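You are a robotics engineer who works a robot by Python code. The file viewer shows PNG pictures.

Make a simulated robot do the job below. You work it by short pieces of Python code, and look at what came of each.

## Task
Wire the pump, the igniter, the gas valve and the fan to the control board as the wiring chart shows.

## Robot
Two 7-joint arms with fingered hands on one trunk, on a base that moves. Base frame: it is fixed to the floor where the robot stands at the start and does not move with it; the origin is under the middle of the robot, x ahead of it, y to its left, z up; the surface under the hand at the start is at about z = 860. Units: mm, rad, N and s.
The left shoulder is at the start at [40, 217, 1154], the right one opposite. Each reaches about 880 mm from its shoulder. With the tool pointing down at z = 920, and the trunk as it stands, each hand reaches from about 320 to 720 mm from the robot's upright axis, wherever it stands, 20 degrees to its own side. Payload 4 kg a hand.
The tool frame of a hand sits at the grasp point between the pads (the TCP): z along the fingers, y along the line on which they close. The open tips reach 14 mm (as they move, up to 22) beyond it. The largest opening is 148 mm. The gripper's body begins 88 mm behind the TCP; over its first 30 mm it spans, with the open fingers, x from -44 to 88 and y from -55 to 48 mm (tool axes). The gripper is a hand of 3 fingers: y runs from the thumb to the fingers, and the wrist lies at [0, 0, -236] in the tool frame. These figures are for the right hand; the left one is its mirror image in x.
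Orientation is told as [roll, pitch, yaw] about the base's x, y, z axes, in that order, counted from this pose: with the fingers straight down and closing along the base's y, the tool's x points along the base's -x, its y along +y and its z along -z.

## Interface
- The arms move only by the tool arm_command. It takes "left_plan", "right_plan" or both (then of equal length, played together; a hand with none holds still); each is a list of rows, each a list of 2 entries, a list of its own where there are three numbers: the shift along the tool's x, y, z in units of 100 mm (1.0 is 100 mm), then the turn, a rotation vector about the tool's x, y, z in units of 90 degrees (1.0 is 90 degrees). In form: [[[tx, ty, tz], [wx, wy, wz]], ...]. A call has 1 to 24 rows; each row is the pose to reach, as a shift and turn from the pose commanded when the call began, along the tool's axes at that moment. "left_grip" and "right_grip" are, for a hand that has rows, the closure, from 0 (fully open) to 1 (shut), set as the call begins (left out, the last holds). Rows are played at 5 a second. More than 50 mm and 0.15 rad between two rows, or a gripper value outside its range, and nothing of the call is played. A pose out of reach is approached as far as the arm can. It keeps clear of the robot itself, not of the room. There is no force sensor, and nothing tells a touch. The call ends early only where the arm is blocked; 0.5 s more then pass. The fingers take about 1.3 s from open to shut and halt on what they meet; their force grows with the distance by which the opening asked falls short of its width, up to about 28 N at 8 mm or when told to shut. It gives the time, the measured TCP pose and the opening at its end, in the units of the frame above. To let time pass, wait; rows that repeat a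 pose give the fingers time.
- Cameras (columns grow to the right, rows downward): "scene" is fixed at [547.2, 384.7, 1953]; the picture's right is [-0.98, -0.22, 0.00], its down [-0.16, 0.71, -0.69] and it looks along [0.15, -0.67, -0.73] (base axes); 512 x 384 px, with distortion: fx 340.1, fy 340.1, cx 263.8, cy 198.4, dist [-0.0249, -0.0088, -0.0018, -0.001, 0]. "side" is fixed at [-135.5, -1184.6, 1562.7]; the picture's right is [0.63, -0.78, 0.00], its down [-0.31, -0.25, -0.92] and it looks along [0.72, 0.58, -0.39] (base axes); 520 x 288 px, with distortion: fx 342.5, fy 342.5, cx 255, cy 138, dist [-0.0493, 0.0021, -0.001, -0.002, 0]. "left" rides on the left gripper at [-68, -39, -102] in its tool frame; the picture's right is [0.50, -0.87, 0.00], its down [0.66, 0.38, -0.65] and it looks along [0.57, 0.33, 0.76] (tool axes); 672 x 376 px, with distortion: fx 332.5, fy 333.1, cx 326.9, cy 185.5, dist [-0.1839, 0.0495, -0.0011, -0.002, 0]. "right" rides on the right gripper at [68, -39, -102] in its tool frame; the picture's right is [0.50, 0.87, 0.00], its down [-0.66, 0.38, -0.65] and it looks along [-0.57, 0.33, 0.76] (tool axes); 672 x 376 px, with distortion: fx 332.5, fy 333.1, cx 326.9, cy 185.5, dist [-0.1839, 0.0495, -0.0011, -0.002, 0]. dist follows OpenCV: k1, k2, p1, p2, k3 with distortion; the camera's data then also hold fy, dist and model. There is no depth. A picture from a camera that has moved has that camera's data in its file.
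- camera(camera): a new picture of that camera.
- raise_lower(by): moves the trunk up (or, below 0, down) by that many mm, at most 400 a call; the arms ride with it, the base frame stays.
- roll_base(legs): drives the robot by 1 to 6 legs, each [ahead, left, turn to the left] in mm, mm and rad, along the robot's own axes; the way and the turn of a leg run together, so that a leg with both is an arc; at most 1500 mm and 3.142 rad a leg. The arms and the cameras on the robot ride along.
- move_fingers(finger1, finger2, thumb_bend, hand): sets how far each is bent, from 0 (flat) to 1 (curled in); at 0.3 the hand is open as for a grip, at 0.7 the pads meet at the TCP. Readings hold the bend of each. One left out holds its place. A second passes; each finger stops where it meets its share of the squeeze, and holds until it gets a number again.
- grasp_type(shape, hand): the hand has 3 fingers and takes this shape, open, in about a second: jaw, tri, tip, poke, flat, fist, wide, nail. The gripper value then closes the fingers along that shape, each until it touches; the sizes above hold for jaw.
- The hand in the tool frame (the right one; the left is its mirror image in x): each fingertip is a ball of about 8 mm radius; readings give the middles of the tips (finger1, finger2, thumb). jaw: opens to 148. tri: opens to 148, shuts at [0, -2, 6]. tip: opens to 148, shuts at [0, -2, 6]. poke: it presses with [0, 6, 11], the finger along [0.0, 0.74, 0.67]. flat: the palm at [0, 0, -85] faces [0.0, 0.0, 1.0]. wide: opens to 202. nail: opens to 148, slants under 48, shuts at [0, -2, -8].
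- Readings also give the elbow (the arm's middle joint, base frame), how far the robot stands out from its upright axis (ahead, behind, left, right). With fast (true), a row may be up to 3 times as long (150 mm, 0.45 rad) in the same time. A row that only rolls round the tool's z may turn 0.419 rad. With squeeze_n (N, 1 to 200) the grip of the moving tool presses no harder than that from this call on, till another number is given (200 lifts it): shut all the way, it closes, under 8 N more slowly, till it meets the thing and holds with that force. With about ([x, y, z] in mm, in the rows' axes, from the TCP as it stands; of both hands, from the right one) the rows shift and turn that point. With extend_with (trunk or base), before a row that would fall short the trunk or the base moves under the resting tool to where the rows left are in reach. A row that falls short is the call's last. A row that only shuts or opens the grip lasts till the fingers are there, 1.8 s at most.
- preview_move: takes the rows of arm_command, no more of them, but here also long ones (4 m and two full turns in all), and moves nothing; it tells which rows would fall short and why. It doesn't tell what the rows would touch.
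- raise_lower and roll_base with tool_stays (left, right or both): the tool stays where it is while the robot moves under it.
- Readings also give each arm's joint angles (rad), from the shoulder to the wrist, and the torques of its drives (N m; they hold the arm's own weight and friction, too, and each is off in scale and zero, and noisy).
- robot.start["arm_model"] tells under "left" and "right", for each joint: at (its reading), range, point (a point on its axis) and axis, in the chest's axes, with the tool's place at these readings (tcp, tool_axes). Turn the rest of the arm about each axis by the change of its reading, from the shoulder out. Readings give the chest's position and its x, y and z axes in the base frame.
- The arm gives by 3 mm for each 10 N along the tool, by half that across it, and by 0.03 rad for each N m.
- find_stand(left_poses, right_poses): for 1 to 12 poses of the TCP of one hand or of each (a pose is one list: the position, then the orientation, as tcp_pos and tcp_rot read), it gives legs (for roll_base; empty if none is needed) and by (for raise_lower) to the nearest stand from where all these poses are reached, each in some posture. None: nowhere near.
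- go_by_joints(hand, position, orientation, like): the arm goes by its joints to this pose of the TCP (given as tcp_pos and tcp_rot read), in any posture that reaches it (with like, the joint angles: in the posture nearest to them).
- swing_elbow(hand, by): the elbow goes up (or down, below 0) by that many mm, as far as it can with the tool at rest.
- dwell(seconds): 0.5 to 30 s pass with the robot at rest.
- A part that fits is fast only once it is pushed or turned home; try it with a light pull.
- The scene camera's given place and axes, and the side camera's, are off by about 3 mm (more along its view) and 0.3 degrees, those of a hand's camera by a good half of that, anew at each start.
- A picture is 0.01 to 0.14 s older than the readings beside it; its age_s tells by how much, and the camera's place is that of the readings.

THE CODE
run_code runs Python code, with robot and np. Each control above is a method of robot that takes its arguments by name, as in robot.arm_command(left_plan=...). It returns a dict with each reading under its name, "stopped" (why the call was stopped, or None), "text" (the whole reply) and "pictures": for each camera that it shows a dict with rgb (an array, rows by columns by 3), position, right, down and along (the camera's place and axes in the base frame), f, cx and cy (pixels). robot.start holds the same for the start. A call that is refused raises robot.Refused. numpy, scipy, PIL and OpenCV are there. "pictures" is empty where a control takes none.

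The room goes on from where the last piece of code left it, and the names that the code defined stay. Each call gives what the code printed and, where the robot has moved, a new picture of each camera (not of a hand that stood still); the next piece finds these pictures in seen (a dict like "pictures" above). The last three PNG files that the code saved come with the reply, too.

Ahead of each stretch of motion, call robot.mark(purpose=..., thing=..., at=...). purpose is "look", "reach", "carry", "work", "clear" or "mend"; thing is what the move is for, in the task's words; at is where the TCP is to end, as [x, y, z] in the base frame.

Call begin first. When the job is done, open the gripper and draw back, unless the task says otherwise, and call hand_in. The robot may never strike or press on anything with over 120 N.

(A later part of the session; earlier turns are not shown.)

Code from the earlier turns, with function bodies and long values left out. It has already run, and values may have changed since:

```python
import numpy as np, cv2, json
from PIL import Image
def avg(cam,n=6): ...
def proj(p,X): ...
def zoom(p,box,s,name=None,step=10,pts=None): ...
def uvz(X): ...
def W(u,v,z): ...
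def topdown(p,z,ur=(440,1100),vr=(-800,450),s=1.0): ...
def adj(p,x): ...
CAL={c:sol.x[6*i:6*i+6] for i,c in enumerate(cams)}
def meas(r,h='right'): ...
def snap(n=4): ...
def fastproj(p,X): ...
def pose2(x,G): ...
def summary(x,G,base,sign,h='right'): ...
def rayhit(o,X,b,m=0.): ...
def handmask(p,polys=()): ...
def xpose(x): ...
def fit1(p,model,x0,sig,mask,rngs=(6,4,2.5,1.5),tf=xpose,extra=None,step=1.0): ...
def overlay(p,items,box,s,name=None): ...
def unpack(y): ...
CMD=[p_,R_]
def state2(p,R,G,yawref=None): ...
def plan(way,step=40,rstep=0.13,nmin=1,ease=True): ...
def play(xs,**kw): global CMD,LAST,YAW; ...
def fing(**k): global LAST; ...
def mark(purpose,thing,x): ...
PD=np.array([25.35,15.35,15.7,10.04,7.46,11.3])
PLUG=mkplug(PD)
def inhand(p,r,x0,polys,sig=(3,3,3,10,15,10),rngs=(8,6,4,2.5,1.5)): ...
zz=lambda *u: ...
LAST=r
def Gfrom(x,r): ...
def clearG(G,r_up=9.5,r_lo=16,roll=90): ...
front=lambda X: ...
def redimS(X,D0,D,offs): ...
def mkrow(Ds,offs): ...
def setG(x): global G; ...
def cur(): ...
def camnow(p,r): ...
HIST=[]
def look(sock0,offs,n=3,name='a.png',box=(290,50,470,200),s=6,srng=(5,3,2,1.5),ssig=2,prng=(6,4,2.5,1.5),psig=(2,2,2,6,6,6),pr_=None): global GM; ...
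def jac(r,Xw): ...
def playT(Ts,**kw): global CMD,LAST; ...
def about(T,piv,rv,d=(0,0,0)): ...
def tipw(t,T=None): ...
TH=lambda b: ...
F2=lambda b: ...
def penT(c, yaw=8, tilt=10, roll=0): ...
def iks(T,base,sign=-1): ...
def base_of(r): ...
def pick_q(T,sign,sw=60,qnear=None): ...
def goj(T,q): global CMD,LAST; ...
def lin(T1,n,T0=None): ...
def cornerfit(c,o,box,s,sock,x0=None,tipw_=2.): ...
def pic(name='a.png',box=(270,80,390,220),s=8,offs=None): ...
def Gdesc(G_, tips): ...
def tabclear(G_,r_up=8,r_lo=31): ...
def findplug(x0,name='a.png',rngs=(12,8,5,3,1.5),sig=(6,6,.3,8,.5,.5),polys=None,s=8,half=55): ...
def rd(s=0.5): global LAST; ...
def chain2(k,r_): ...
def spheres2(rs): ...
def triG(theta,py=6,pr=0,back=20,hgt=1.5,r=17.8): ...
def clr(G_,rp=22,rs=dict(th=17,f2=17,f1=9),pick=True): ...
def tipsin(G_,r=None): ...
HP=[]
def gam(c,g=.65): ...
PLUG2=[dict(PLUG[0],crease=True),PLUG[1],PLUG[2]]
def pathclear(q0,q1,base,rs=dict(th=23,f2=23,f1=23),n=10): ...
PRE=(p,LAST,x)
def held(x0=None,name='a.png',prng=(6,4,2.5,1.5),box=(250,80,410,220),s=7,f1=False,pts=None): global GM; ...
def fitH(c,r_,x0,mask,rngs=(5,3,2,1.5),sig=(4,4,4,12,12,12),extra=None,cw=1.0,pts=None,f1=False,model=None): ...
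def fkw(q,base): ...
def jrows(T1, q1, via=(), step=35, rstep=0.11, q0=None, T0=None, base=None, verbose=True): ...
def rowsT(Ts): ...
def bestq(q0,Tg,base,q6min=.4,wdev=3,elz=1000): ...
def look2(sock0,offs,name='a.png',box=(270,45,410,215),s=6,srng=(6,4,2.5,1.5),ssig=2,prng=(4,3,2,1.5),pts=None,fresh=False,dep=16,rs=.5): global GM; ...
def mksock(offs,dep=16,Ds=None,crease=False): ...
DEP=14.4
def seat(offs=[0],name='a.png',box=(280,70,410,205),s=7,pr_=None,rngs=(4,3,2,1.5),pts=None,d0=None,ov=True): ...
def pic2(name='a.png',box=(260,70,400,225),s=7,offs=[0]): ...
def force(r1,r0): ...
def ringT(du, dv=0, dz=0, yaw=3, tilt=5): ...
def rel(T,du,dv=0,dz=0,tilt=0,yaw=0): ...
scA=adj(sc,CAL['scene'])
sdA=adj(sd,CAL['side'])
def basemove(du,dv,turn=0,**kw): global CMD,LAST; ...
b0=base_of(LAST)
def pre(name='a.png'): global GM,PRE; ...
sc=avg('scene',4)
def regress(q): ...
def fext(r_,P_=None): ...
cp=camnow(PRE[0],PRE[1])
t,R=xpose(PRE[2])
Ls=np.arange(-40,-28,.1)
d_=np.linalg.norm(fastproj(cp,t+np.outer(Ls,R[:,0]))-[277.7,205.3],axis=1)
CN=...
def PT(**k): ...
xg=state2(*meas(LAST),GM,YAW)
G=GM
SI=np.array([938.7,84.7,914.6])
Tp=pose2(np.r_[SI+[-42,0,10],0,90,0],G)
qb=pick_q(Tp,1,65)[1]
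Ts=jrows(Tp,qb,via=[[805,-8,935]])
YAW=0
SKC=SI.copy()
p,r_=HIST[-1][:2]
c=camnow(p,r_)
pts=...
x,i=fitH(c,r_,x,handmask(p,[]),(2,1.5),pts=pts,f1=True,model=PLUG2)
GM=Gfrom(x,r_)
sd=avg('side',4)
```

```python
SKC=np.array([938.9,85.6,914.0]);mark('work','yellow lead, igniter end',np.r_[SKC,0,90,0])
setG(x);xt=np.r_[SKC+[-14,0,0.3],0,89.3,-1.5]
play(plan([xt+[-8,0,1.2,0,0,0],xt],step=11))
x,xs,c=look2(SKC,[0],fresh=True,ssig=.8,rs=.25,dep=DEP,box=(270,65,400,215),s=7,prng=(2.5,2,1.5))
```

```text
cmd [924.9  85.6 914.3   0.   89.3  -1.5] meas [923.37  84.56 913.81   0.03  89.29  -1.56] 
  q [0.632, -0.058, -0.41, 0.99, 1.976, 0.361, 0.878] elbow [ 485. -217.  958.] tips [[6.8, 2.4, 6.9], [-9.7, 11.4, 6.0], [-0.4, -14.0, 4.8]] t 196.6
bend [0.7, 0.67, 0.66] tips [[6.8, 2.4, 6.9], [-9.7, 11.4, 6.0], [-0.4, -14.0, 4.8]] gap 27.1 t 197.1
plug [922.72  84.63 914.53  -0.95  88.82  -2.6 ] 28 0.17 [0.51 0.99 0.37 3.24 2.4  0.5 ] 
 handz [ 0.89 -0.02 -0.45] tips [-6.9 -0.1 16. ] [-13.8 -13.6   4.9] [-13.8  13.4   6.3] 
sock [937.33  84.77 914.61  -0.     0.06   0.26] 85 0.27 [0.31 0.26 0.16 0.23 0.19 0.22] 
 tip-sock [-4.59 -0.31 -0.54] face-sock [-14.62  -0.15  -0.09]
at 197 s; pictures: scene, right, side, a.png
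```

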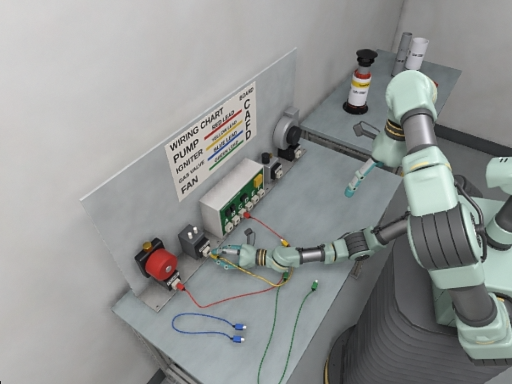

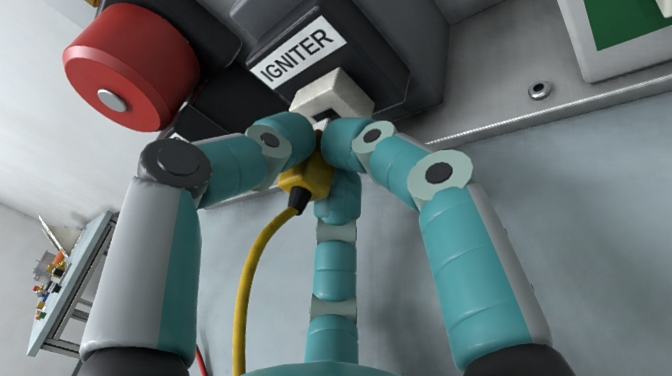

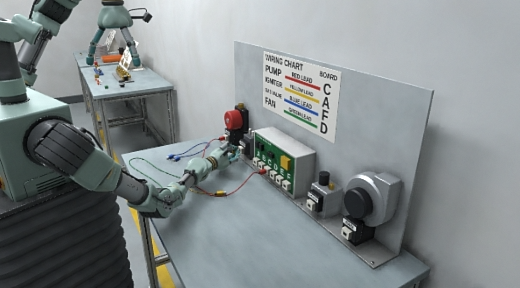

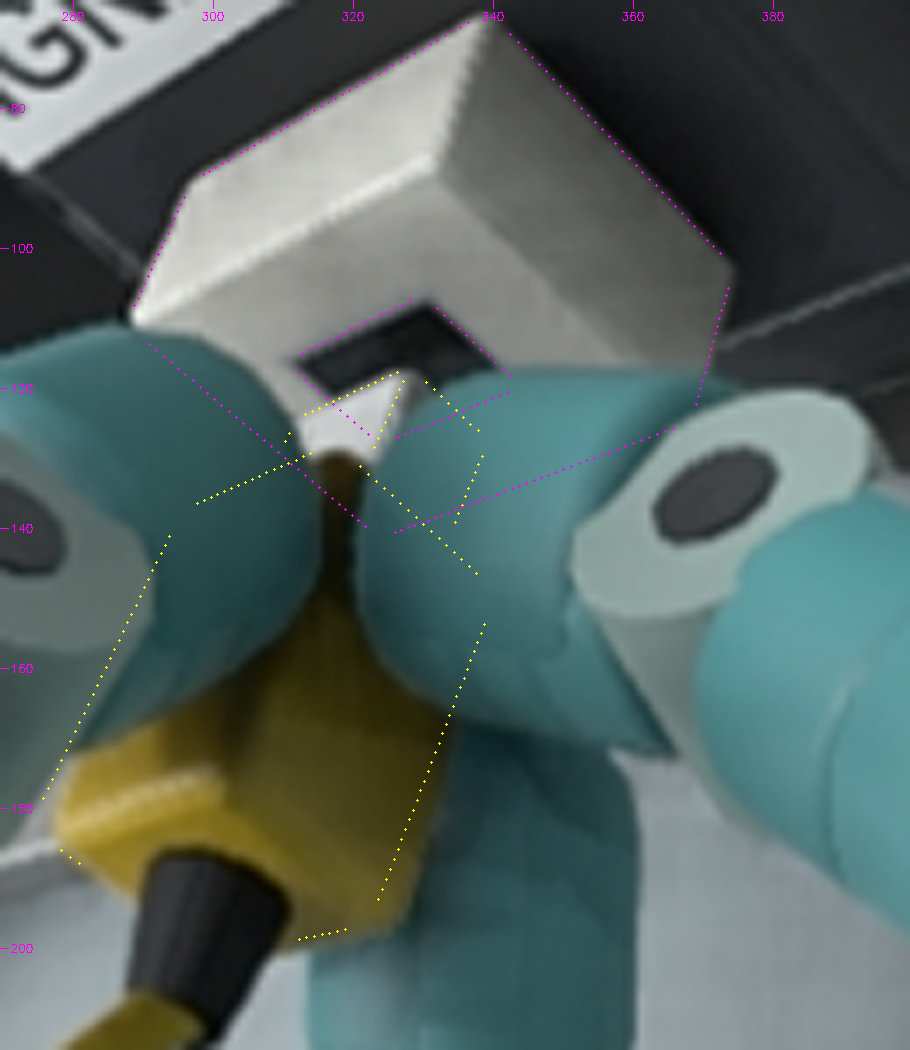

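```python
GM=G;x0_=cur();play([x0_+[1.5,.7,.8,0,0,0],x0_+[4.3,.7,.8,0,0,0]])
def rim(name='a.png',offs=[0],box=(290,85,370,145),s=12,fresh=True):
    # socket fit, with the outline that a centred tip would have at the mouth (green)
    if fresh: rd()
    p,_=snap(3);c=camnow(p,LAST);xg=state2(*meas(LAST),GM,0);t,R=xpose(xg);o=R.T@(c['position']-t)
    xs,j=fit1(c,mksock(offs,DEP),list(SKC)+[0,0,0],[.5,.8,.6,.25,.25,.25],handmask(p,HP),(5,3,2,1.5),extra=lambda X:~rayhit(o,(X-t)@R,PLUG[0],1.)&~rayhit(o,(X-t)@R,PLUG[1],1.))
    tip=uvz(t+R@[PD[3],0,0]);print('sock',xs[:3],j['n'],j['rms'],'plug',xg,'tip-sock',tip-xs[:3]);HIST.append((p,LAST,xg,xs))
    overlay(gam(c,.8),[([dict(c=np.zeros(3),h=np.array([0,5.65,3.73]),rho=0,flat=True)],xpose(xs),(0,255,0)),(mksock(offs,DEP),xpose(xs),(255,0,255))],box,s,name);return xs
xs=rim()
```

```text
cmd [929.2  86.3 915.1   0.   89.3  -1.5] meas [928.83  86.24 914.45  -0.02  89.11  -1.65] 
  q [0.646, -0.065, -0.398, 0.963, 1.955, 0.346, 0.901] elbow [ 487. -213.  964.] tips [[6.8, 2.4, 6.9], [-9.7, 11.4, 6.0], [-0.4, -14.0, 4.8]] t 197.9
bend [0.7, 0.67, 0.66] tips [[6.8, 2.4, 6.9], [-9.7, 11.4, 6.0], [-0.4, -14.0, 4.8]] gap 27.1 t 198.4
sock [938.85  85.49 914.67] 64 0.23 plug [929.07  86.2  914.69  -0.1   89.26  -1.6 ] tip-sock [ 0.26  0.69 -0.26]
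at 198 s; pictures: scene, right, side, a.png
```

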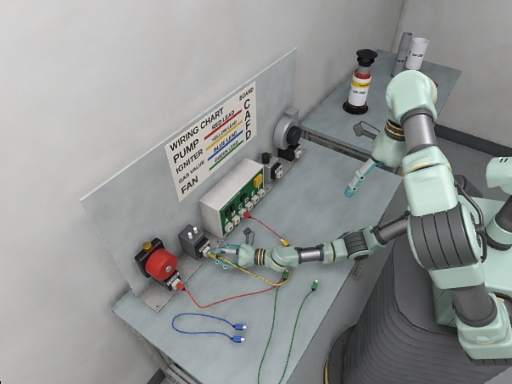

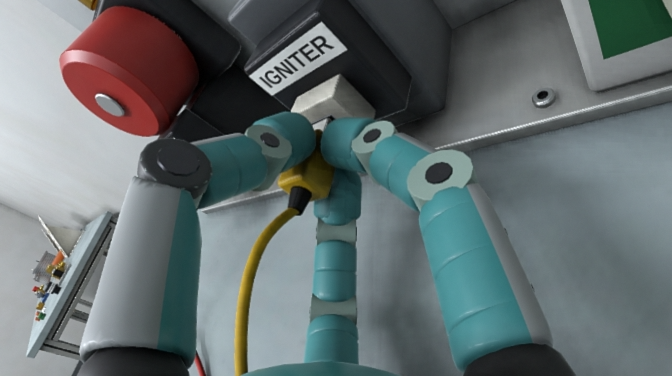

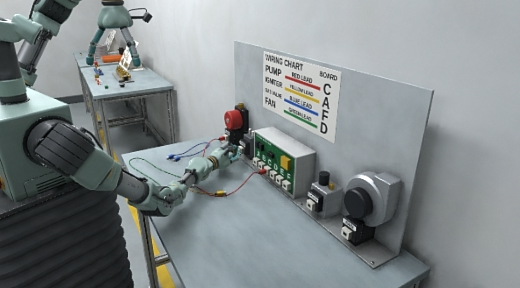

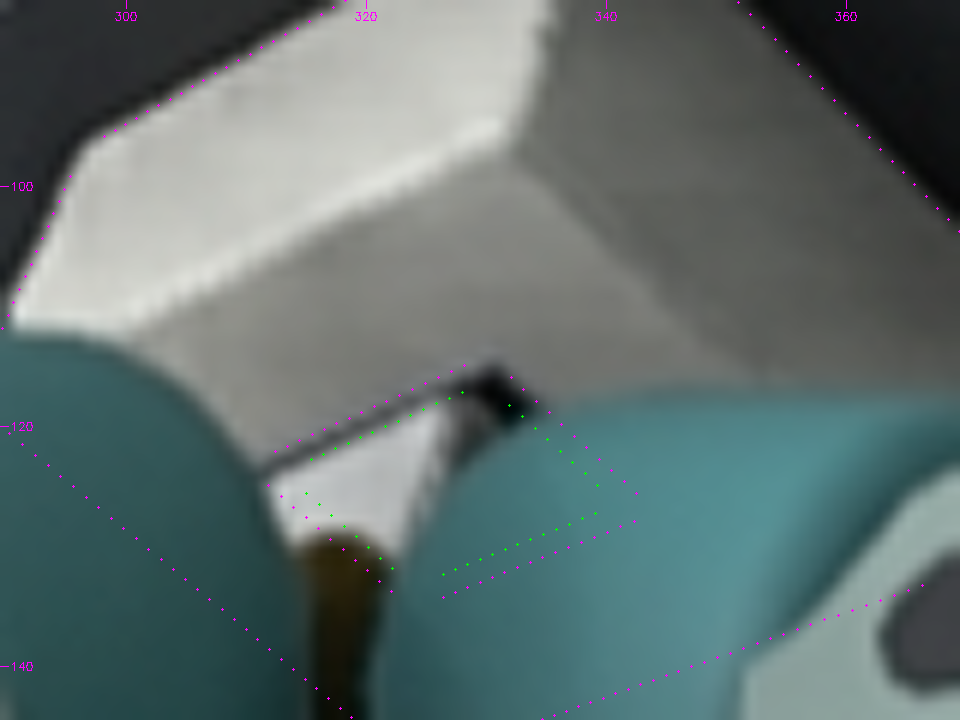

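```python
x0_=cur();play([x0_+[-.2,-1.2,0.1,0,0,0],x0_+[1.5,-1.3,.1,0,0,0],x0_+[3.5,-1.5,.1,0,0,0],x0_+[6,-1.9,.1,0,0,0]])
xs=rim(box=(270,80,390,220),s=7);print(fext(LAST),LAST['right_fingertips'])
```

```text
cmd [935.2  84.4 915.2   0.   89.3  -1.5] meas [933.91  83.71 915.19  -0.04  89.26  -1.6 ] 
  q [0.658, -0.066, -0.386, 0.937, 1.934, 0.326, 0.93] elbow [ 490. -212.  965.] tips [[6.8, 2.4, 6.9], [-9.8, 11.6, 4.5], [-0.4, -14.0, 4.8]] t 199.6
bend [0.7, 0.67, 0.66] tips [[4.8, 2.3, 7.1], [-9.8, 11.6, 4.5], [-0.4, -14.0, 4.8]] gap 27.3 t 200.1
sock [939.56  85.56 915.21] 53 0.2 plug [934.13  83.69 915.19  -0.04  89.26  -1.6 ] tip-sock [ 4.6  -1.89 -0.29]
(array([6.8, 1.8, 1. ]), array([ 3.34,  4.08, -0.1 ,  0.43, -0.2 ,  0.07, -0.  ])) [[4.8, 2.3, 7.1], [-9.8, 11.6, 4.5], [-0.4, -14.0, 4.8]]
at 200 s; pictures: scene, right, side, a.png
```

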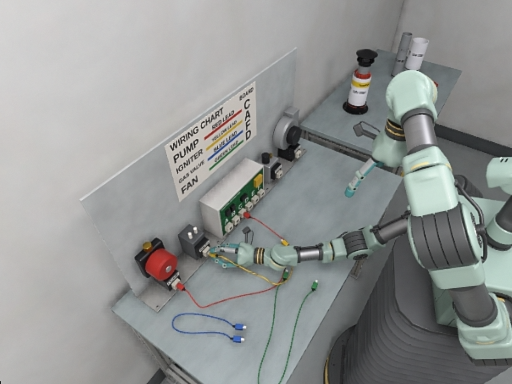

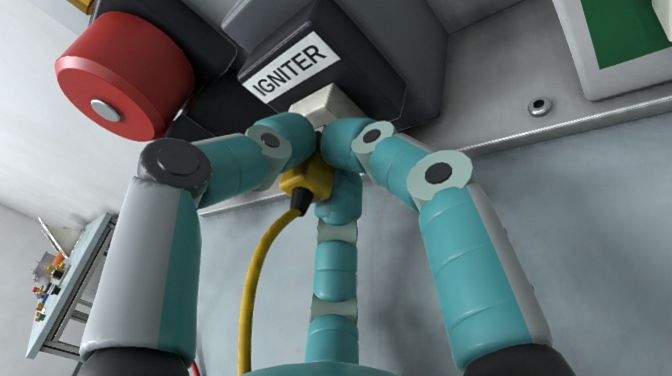

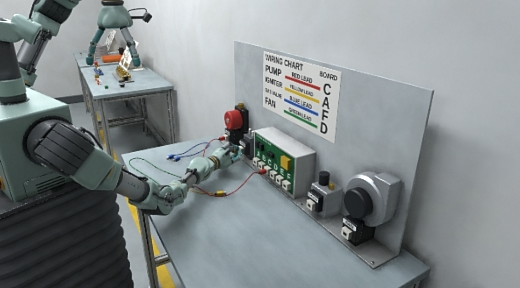

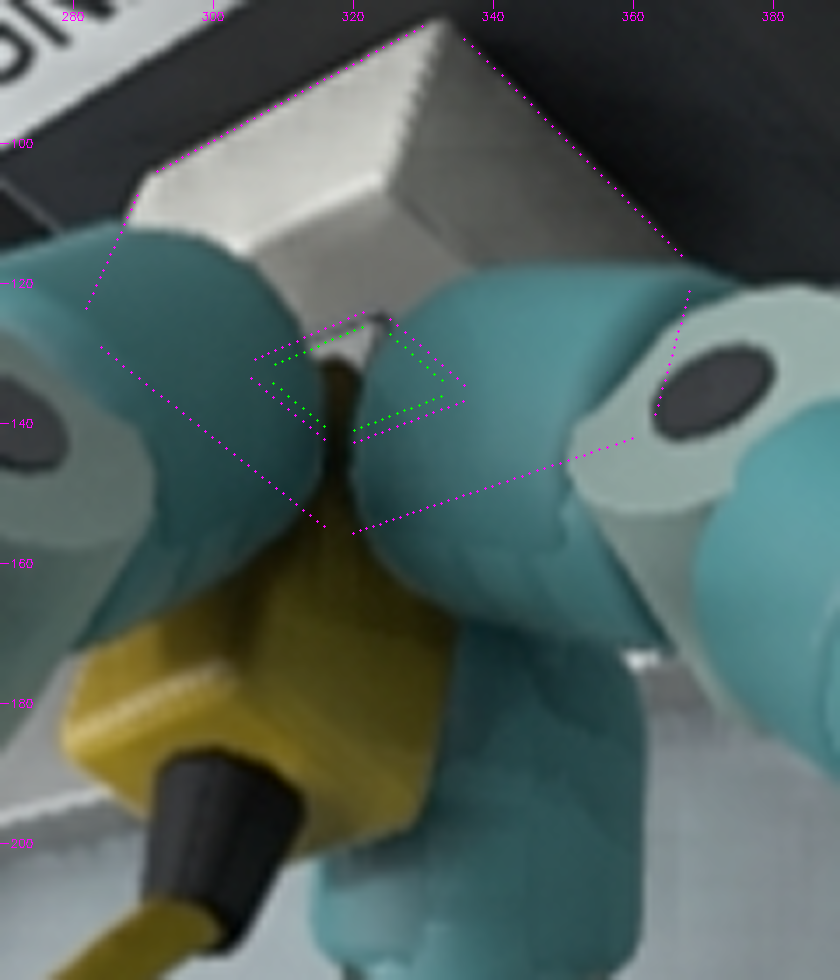

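```python
play([cur()+[1.3,.4,0,0,0,0]])
SKC=np.array([939.0,85.5,914.8])
def toring(du=-39.5,tilt=7,yaw=3,gap=5.3,go=True,dv=0,dz=0,n=6):
    T0=(meas(LAST)[0]+W(-.5,0,0),CMD[1]);Tr=ringT(du,dv,dz,yaw,tilt);L=lin(Tr,n,T0)
    nm,X,ra=spheres2(dict(th=23,f2=23,f1=23));t,R=xpose(np.r_[SKC+[-gap,0,0],0,90,0]);ok=True
    for T in [T0]+L:
        Y=(T[0]+X@T[1].T-t)@R;d=np.linalg.norm(np.maximum(abs(Y-[-12.6,0,0])-[12.6,7.7,7.8],0),axis=1)-ra;dh=np.linalg.norm(np.maximum(abs(Y-[gap+7.2,0,0])-[7.2,12.9,15.1],0),axis=1)-ra
        print('  plug %.1f %s housing %.1f %s table %.1f'%(d.min(),nm[d.argmin()],dh.min(),nm[dh.argmin()],(Y[:,1]+54.5-ra).min()),end=';')
    print('\n',iks(Tr,base_of(LAST),1));return T0,L,Tr
T0,L,Tr=toring()
```

```text
cmd [936.5  84.8 915.2   0.   89.3  -1.5] meas [935.41  83.97 915.69  -0.04  89.26  -1.6 ] 
  q [0.661, -0.068, -0.38, 0.927, 1.923, 0.321, 0.942] elbow [ 490. -209.  966.] tips [[4.8, 2.3, 7.1], [-9.8, 11.6, 4.5], [-0.4, -14.0, 4.8]] t 200.8
  plug -1.3 f22 housing 9.7 f12 table 11.8;  plug -0.3 f22 housing 11.2 f12 table 10.9;  plug 0.6 f22 housing 13.9 f12 table 9.8;  plug 1.8 f22 housing 17.5 f12 table 8.8;  plug 3.8 f22 housing 21.7 f12 table 7.6;  plug 5.5 th2 housing 26.2 f12 table 6.4;  plug 6.6 th2 housing 30.3 th2 table 5.2;
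 15:1.6,1.0,0.8 z1005 | 30:1.8,1.1,0.8 z1012 | 45:2.0,1.2,0.9 z1022 | 60:2.1,1.3,0.9 z1036 | 75:2.3,1.3,1.0 z1052 | 90:2.5,1.4,1.1 z1069 | 105:2.7,1.4,1.2 z1086
at 201 s; pictures: scene, side
```

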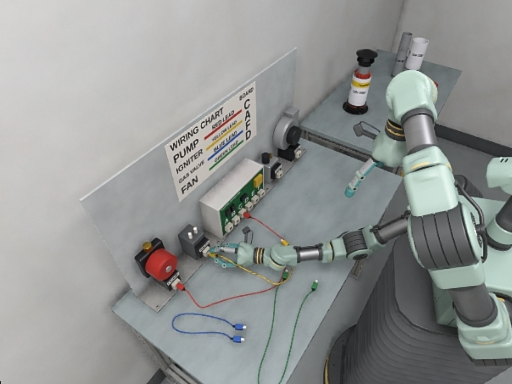

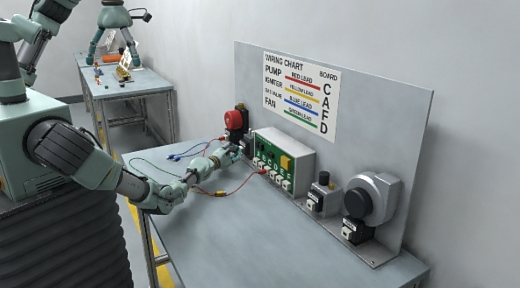

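```python
T0,L,Tr=toring(tilt=9)
playT([T0,T0]+L,right_grip=0.77);print(LAST['right_joint angles'],uvz(np.array(LAST['right_elbow'])))
rd();R0_=LAST;print([tipw(f).round(1) for f in LAST['right_fingertips']])
c,xs=pic2(box=(260,40,400,195))
```

```text
plug -1.3 f22 housing 9.7 f12 table 11.8;  plug -0.4 f22 housing 11.2 f12 table 11.2;  plug 0.6 f22 housing 14.0 f12 table 10.5;  plug 1.8 f22 housing 17.5 f12 table 9.7;  plug 4.0 f22 housing 21.7 f12 table 8.8;  plug 5.3 th2 housing 26.2 f12 table 7.9;  plug 6.2 th2 housing 29.6 th2 table 6.9;
 15:1.7,1.0,0.8 z1004 | 30:1.8,1.1,0.8 z1011 | 45:2.0,1.2,0.8 z1023 | 60:2.2,1.3,0.9 z1037 | 75:2.4,1.3,1.0 z1055 | 90:2.5,1.4,1.1 z1073 | 105:2.7,1.4,1.2 z1092
cmd-meas [-1.45 -0.14 -1.06] tips [[22.8, 12.0, 6.4], [-20.8, 13.8, 4.8], [-0.7, -25.2, 6.2]] tau [20.66, -7.66, 0.57, 8.07, -0.72, -0.23, 0.0] t 203.0
[0.75, -0.288, -0.375, 0.724, 1.552, 0.911, 0.728] [ 472.88 -131.18 1000.  ]
bend [0.6, 0.61, 0.61] tips [[22.8, 12.0, 6.4], [-20.8, 13.8, 4.8], [-0.7, -25.2, 6.2]] gap 43.9 t 203.5
[array([-36.1, -25.2,   2. ]), array([-43.4,  11.3, -20.8]), array([-35.2,  13.9,  22.2])]
sock [938.83  84.23 915.96] 85 0.14
at 204 s; pictures: scene, right, side, a.png
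```

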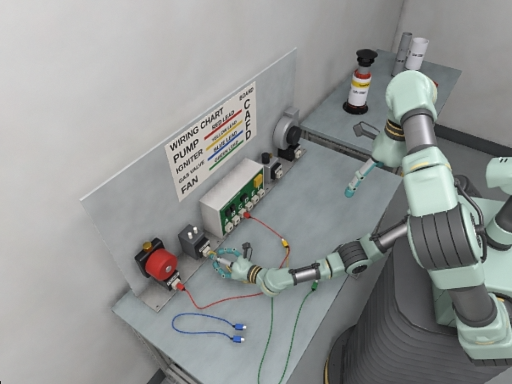

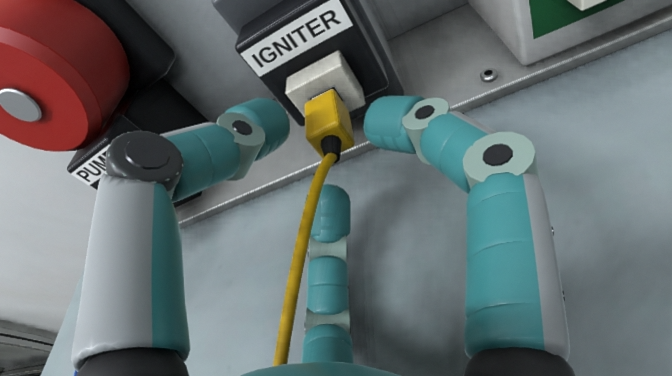

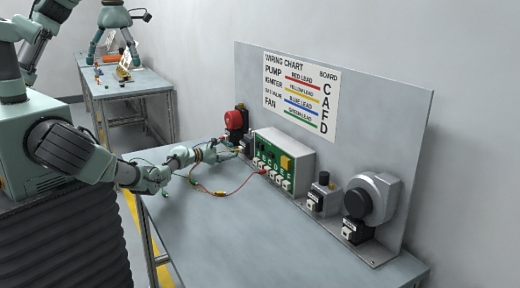

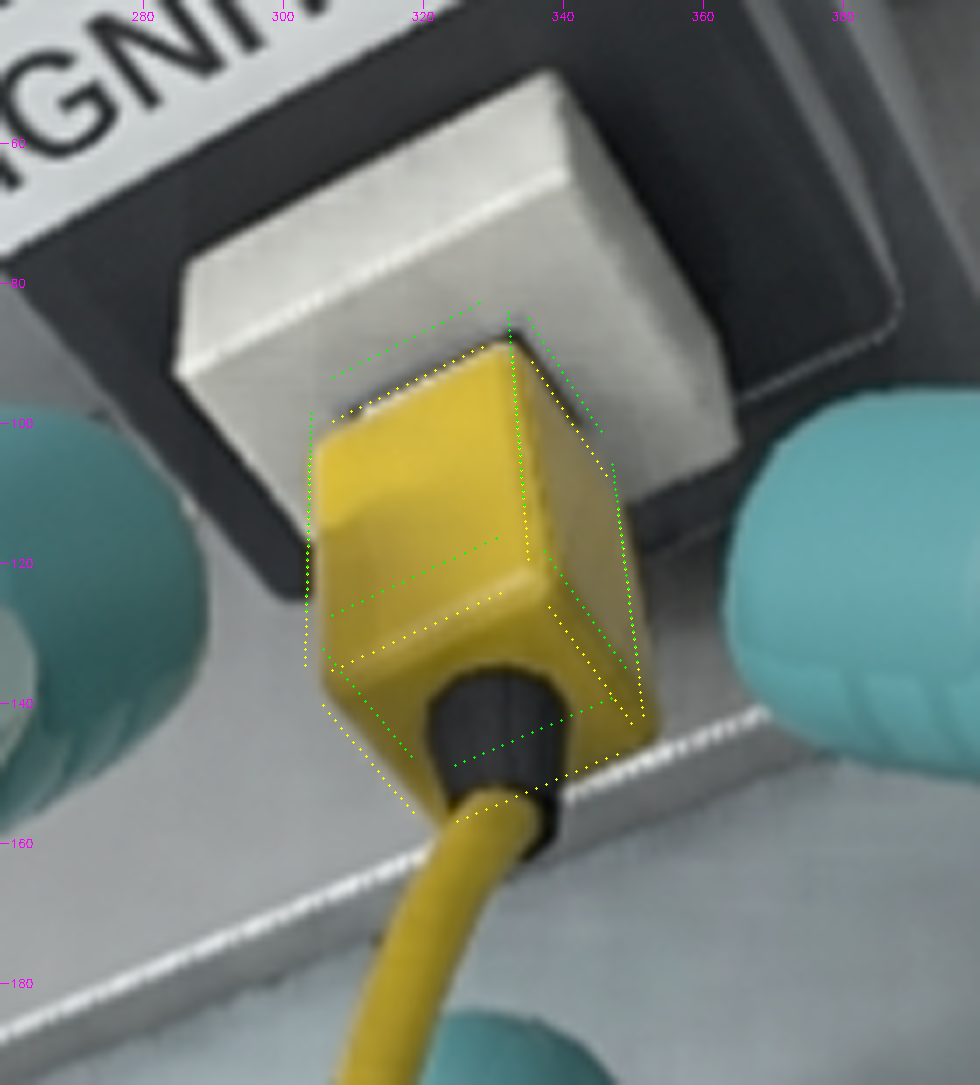

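```python
T0=rel(CMD,-0.5,-0.8,-0.3);playT([T0,T0],right_grip=0.953,squeeze_n=28);print([tipw(f).round(1) for f in LAST['right_fingertips']],force(LAST,R0_))
playT([rel(T0,2.5,-.6,0),rel(T0,5,-1.7,0),rel(T0,7.5,-2.8,0)]);print([tipw(f).round(1) for f in LAST['right_fingertips']],'F',force(LAST,R0_))
c,xs=pic2(box=(260,40,400,195))
```

```text
cmd-meas [ 2.08 -0.   -0.86] tips [[8.5, 4.7, 4.1], [-9.6, 4.3, 4.1], [0.0, -10.4, 4.3]] tau [20.04, -6.52, 0.68, 8.16, -0.61, -0.36, -0.02] t 205.2
[array([-43.4, -10.6,   1. ]), array([-45.6,   5.2,  -7.6]), array([-42.6,   4.4,   9.7])] [ 2.66  0.77 -1.27]
cmd-meas [ 6.02 -2.48 -2.06] tips [[8.9, 4.8, 5.0], [-9.8, 4.7, 5.5], [-0.1, -8.8, 4.8]] tau [22.96, -1.48, 1.9, 7.17, -0.49, -0.37, 0.07] t 206.2
[array([-38.9, -11.3,   2.2]), array([-40.7,   4.9,  -7. ]), array([-38.8,   3.4,   9.4])] F [16.61  1.89 -4.03]
sock [937.85  84.95 915.44] 79 0.12
at 206 s; pictures: scene, right, side, a.png
```

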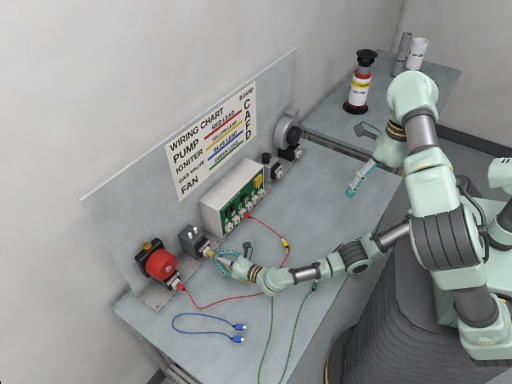

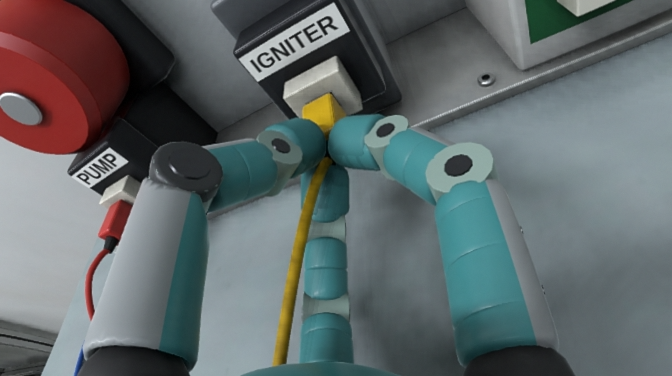

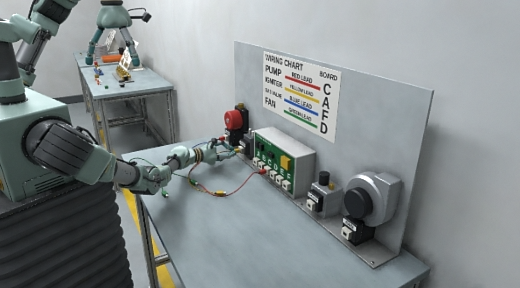

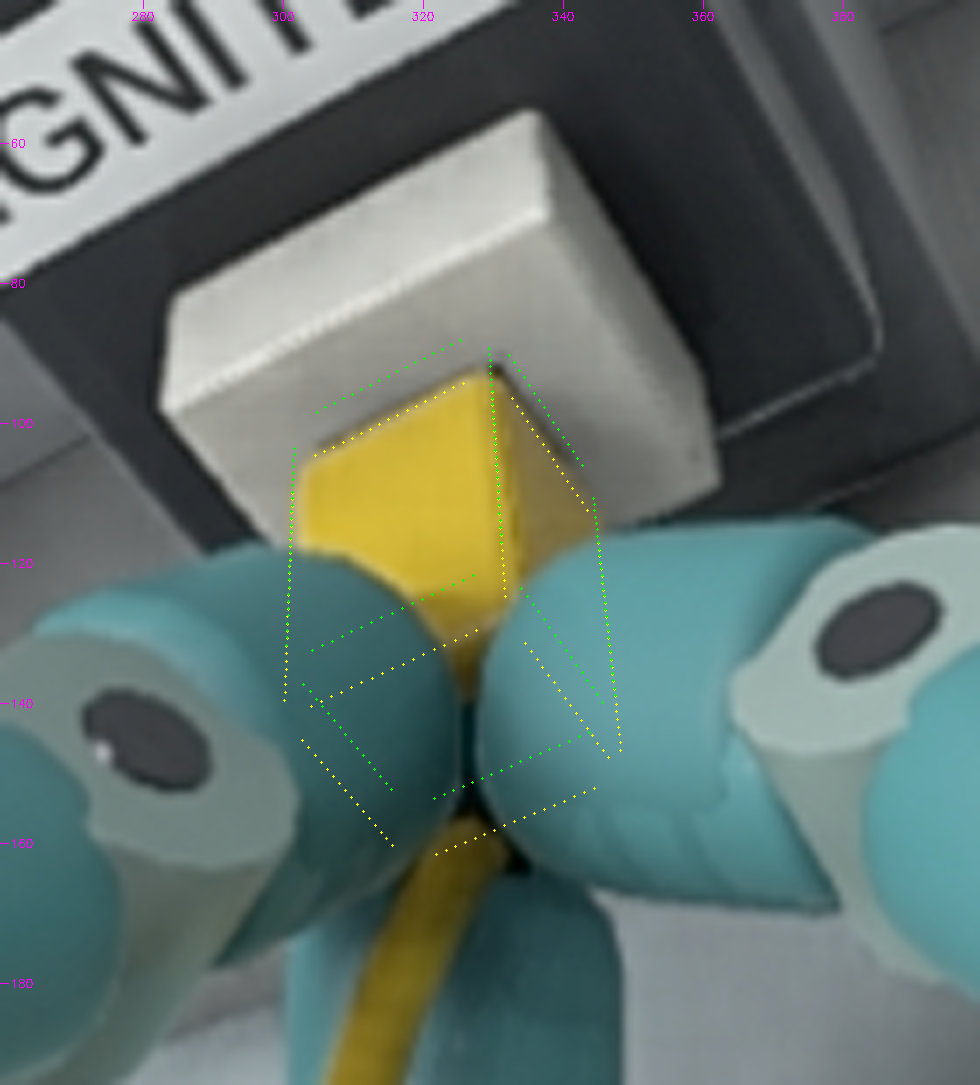

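```python
T0=(CMD[0].copy(),CMD[1].copy())
playT([rel(T0,3,-.2,-.5),rel(T0,6,-.7,-.9)]);print([tipw(f).round(1) for f in LAST['right_fingertips']],'F',force(LAST,R0_))
c,xs=pic2(box=(260,40,400,195))
```

```text
cmd-meas [ 7.81 -4.5  -3.46] tips [[9.5, 5.4, 4.4], [-9.9, 4.0, 5.4], [0.5, -10.1, 5.0]] tau [21.38, 0.63, 2.25, 7.13, -0.24, -0.1, 0.01] t 207.2
[array([-35.3, -10.8,   2.6]), array([-36.5,   6.7,  -5.9]), array([-34.2,   4.9,  11.3])] F [18.07  0.92 -5.39]
sock [937.94  85.88 915.75] 76 0.18
at 207 s; pictures: scene, right, side, a.png
```

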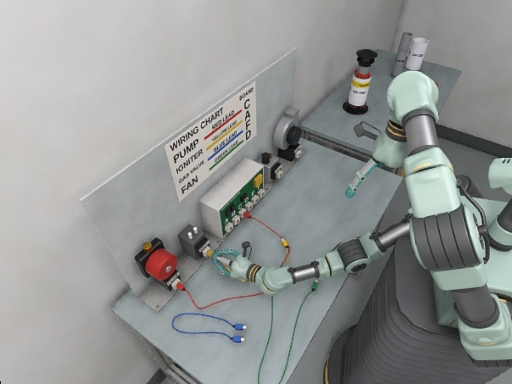

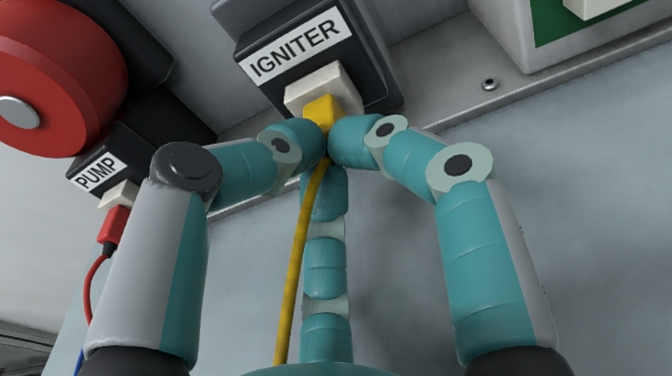

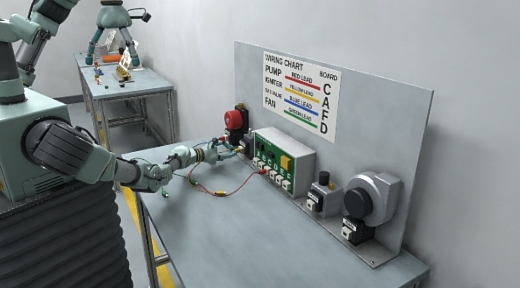

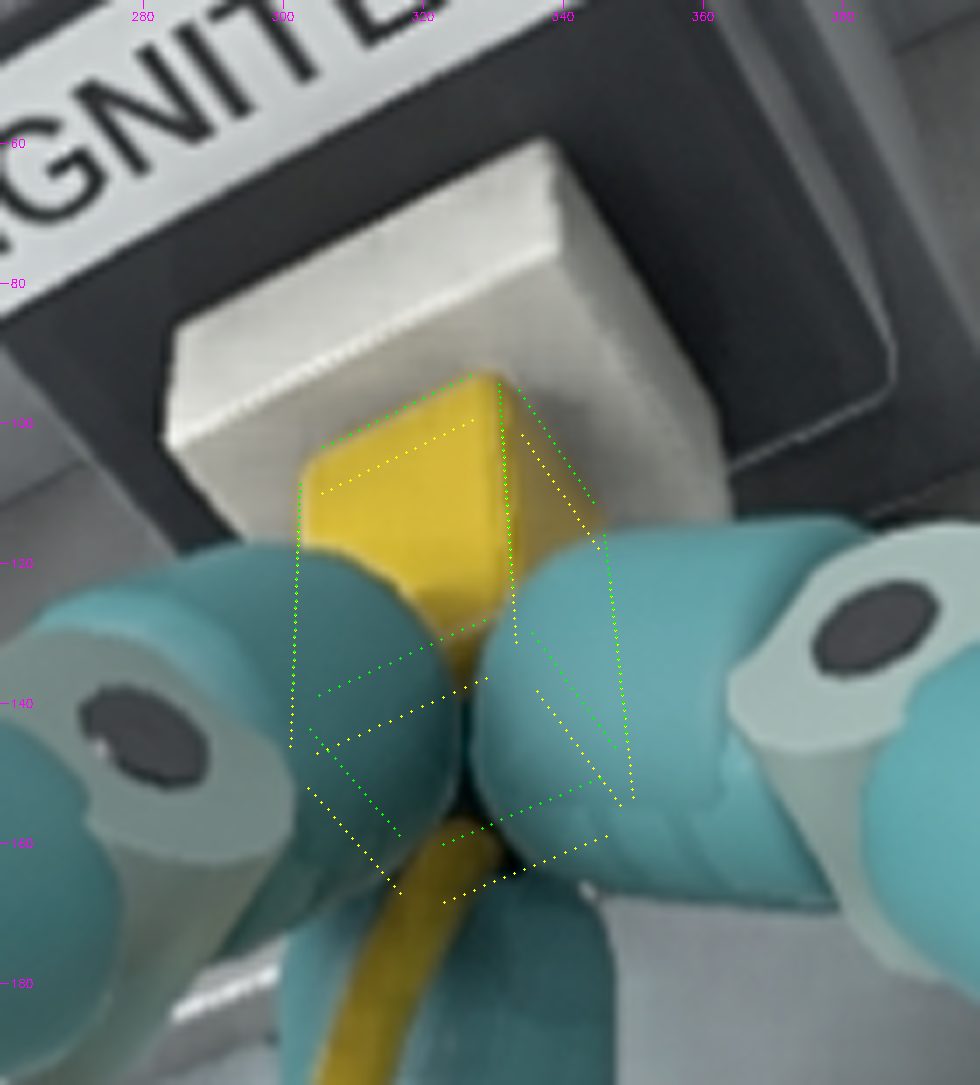

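```python
def pull(extra=1.8,offs=[0]):
    T0=(CMD[0].copy(),CMD[1].copy());d=uvz(meas(LAST)[0]-CMD[0])
    playT([rel(T0,*(d*.55)),rel(T0,*(d+[-extra,0.4,-.5]))]);print('F',force(LAST,R0_),LAST['right_fingertips'])
    return pic2(box=(260,40,400,195),offs=offs)
c,xs=pull()
```

```text
cmd-meas [-2.42  0.05 -1.6 ] tips [[8.8, 4.7, 6.3], [-10.4, 5.0, 5.4], [-0.3, -8.5, 4.8]] tau [20.28, -9.3, 0.04, 9.39, -0.75, -0.58, -0.02] t 208.3
F [-2.29  1.13  0.72] [[8.8, 4.7, 6.3], [-10.4, 5.0, 5.4], [-0.3, -8.5, 4.8]]
sock [939.6   85.41 915.99] 75 0.11
at 208 s; pictures: scene, side, a.png
```

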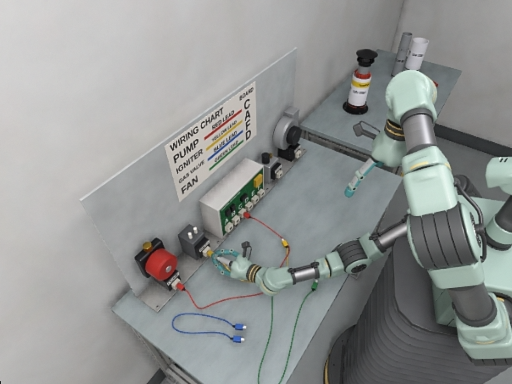

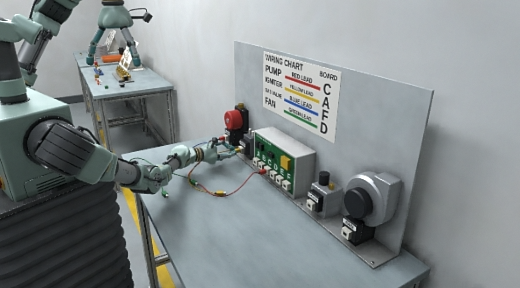

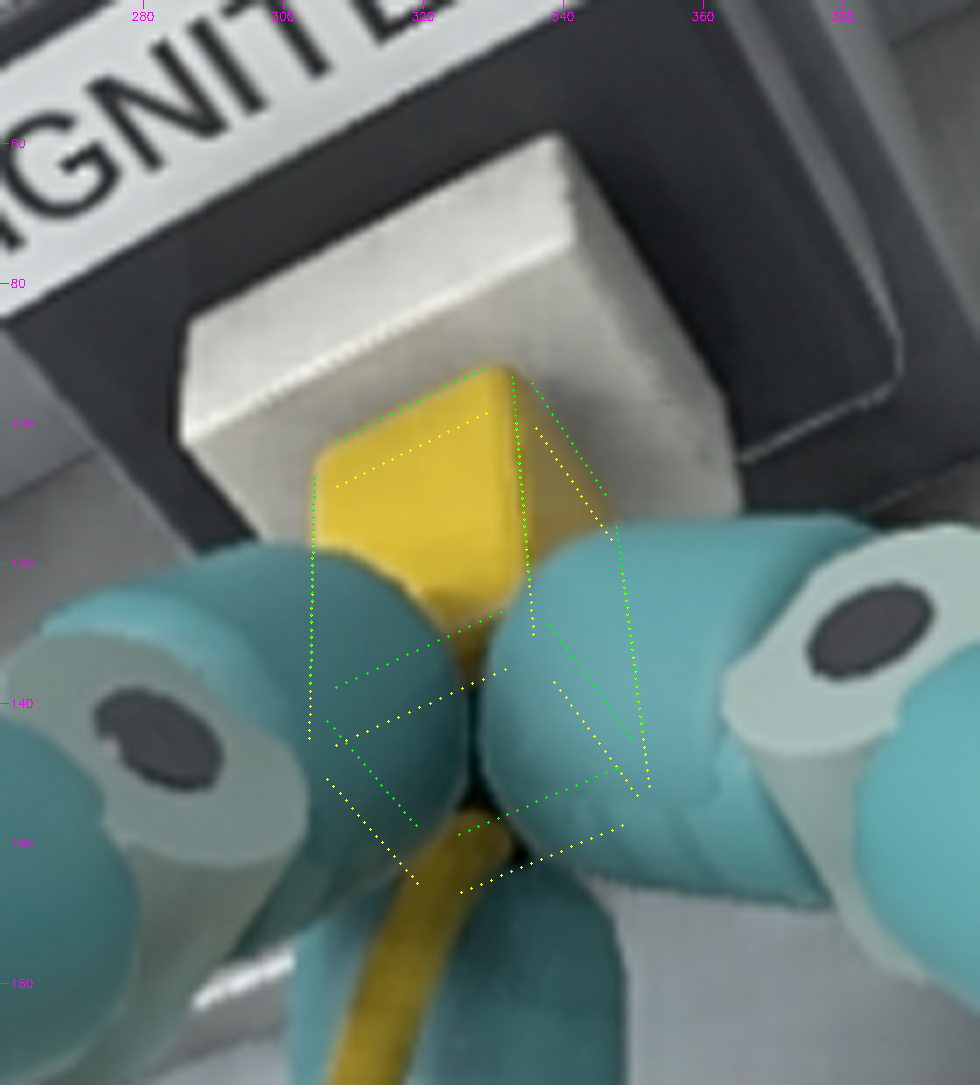

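```python
def leave(thing,grip=0.77,side=1.0):
    T0=(meas(LAST)[0].copy(),CMD[1].copy())
    Ts=[rel(T0,0,0,0),rel(T0,-4,-8*side,2),rel(T0,-12,-24*side,6,1),rel(T0,-22,-40*side,22,2),rel(T0,-34,-50*side,48,4),rel(T0,-42,-56*side,62,5)]
    robot.mark(purpose='clear',thing=thing,at=Ts[-1][0].round(1).tolist())
    playT(Ts,right_grip=grip);print(LAST['right_joint angles'],uvz(np.array(LAST['right_elbow'])))
def overview(ur=(460,1000),vr=(-330,400),s=1.7,sbox=(140,120,290,240)):
    global sc,scA,sd,sdA
    sc=avg('scene',6);scA=adj(sc,CAL['scene']);sd=avg('side',6);sdA=adj(sd,CAL['side'])
    Image.fromarray(topdown(scA,866,ur,vr,s)).save('a.png');zoom(sd,sbox,int(1250/(sbox[2]-sbox[0])),'b.png')
leave('yellow lead, igniter end');overview()
```

```text
cmd-meas [-0.88 -1.32  0.61] tips [[22.1, 12.1, 6.4], [-21.1, 12.7, 6.2], [-0.5, -25.5, 5.7]] tau [17.92, -6.26, 0.78, 8.51, -0.77, -0.47, 0.05] t 210.1
[0.564, -0.211, -0.365, 1.414, 1.948, 1.169, -0.021] [ 440.21 -174.22  950.1 ]
at 210 s; pictures: scene, right, side, a.png, b.png
```

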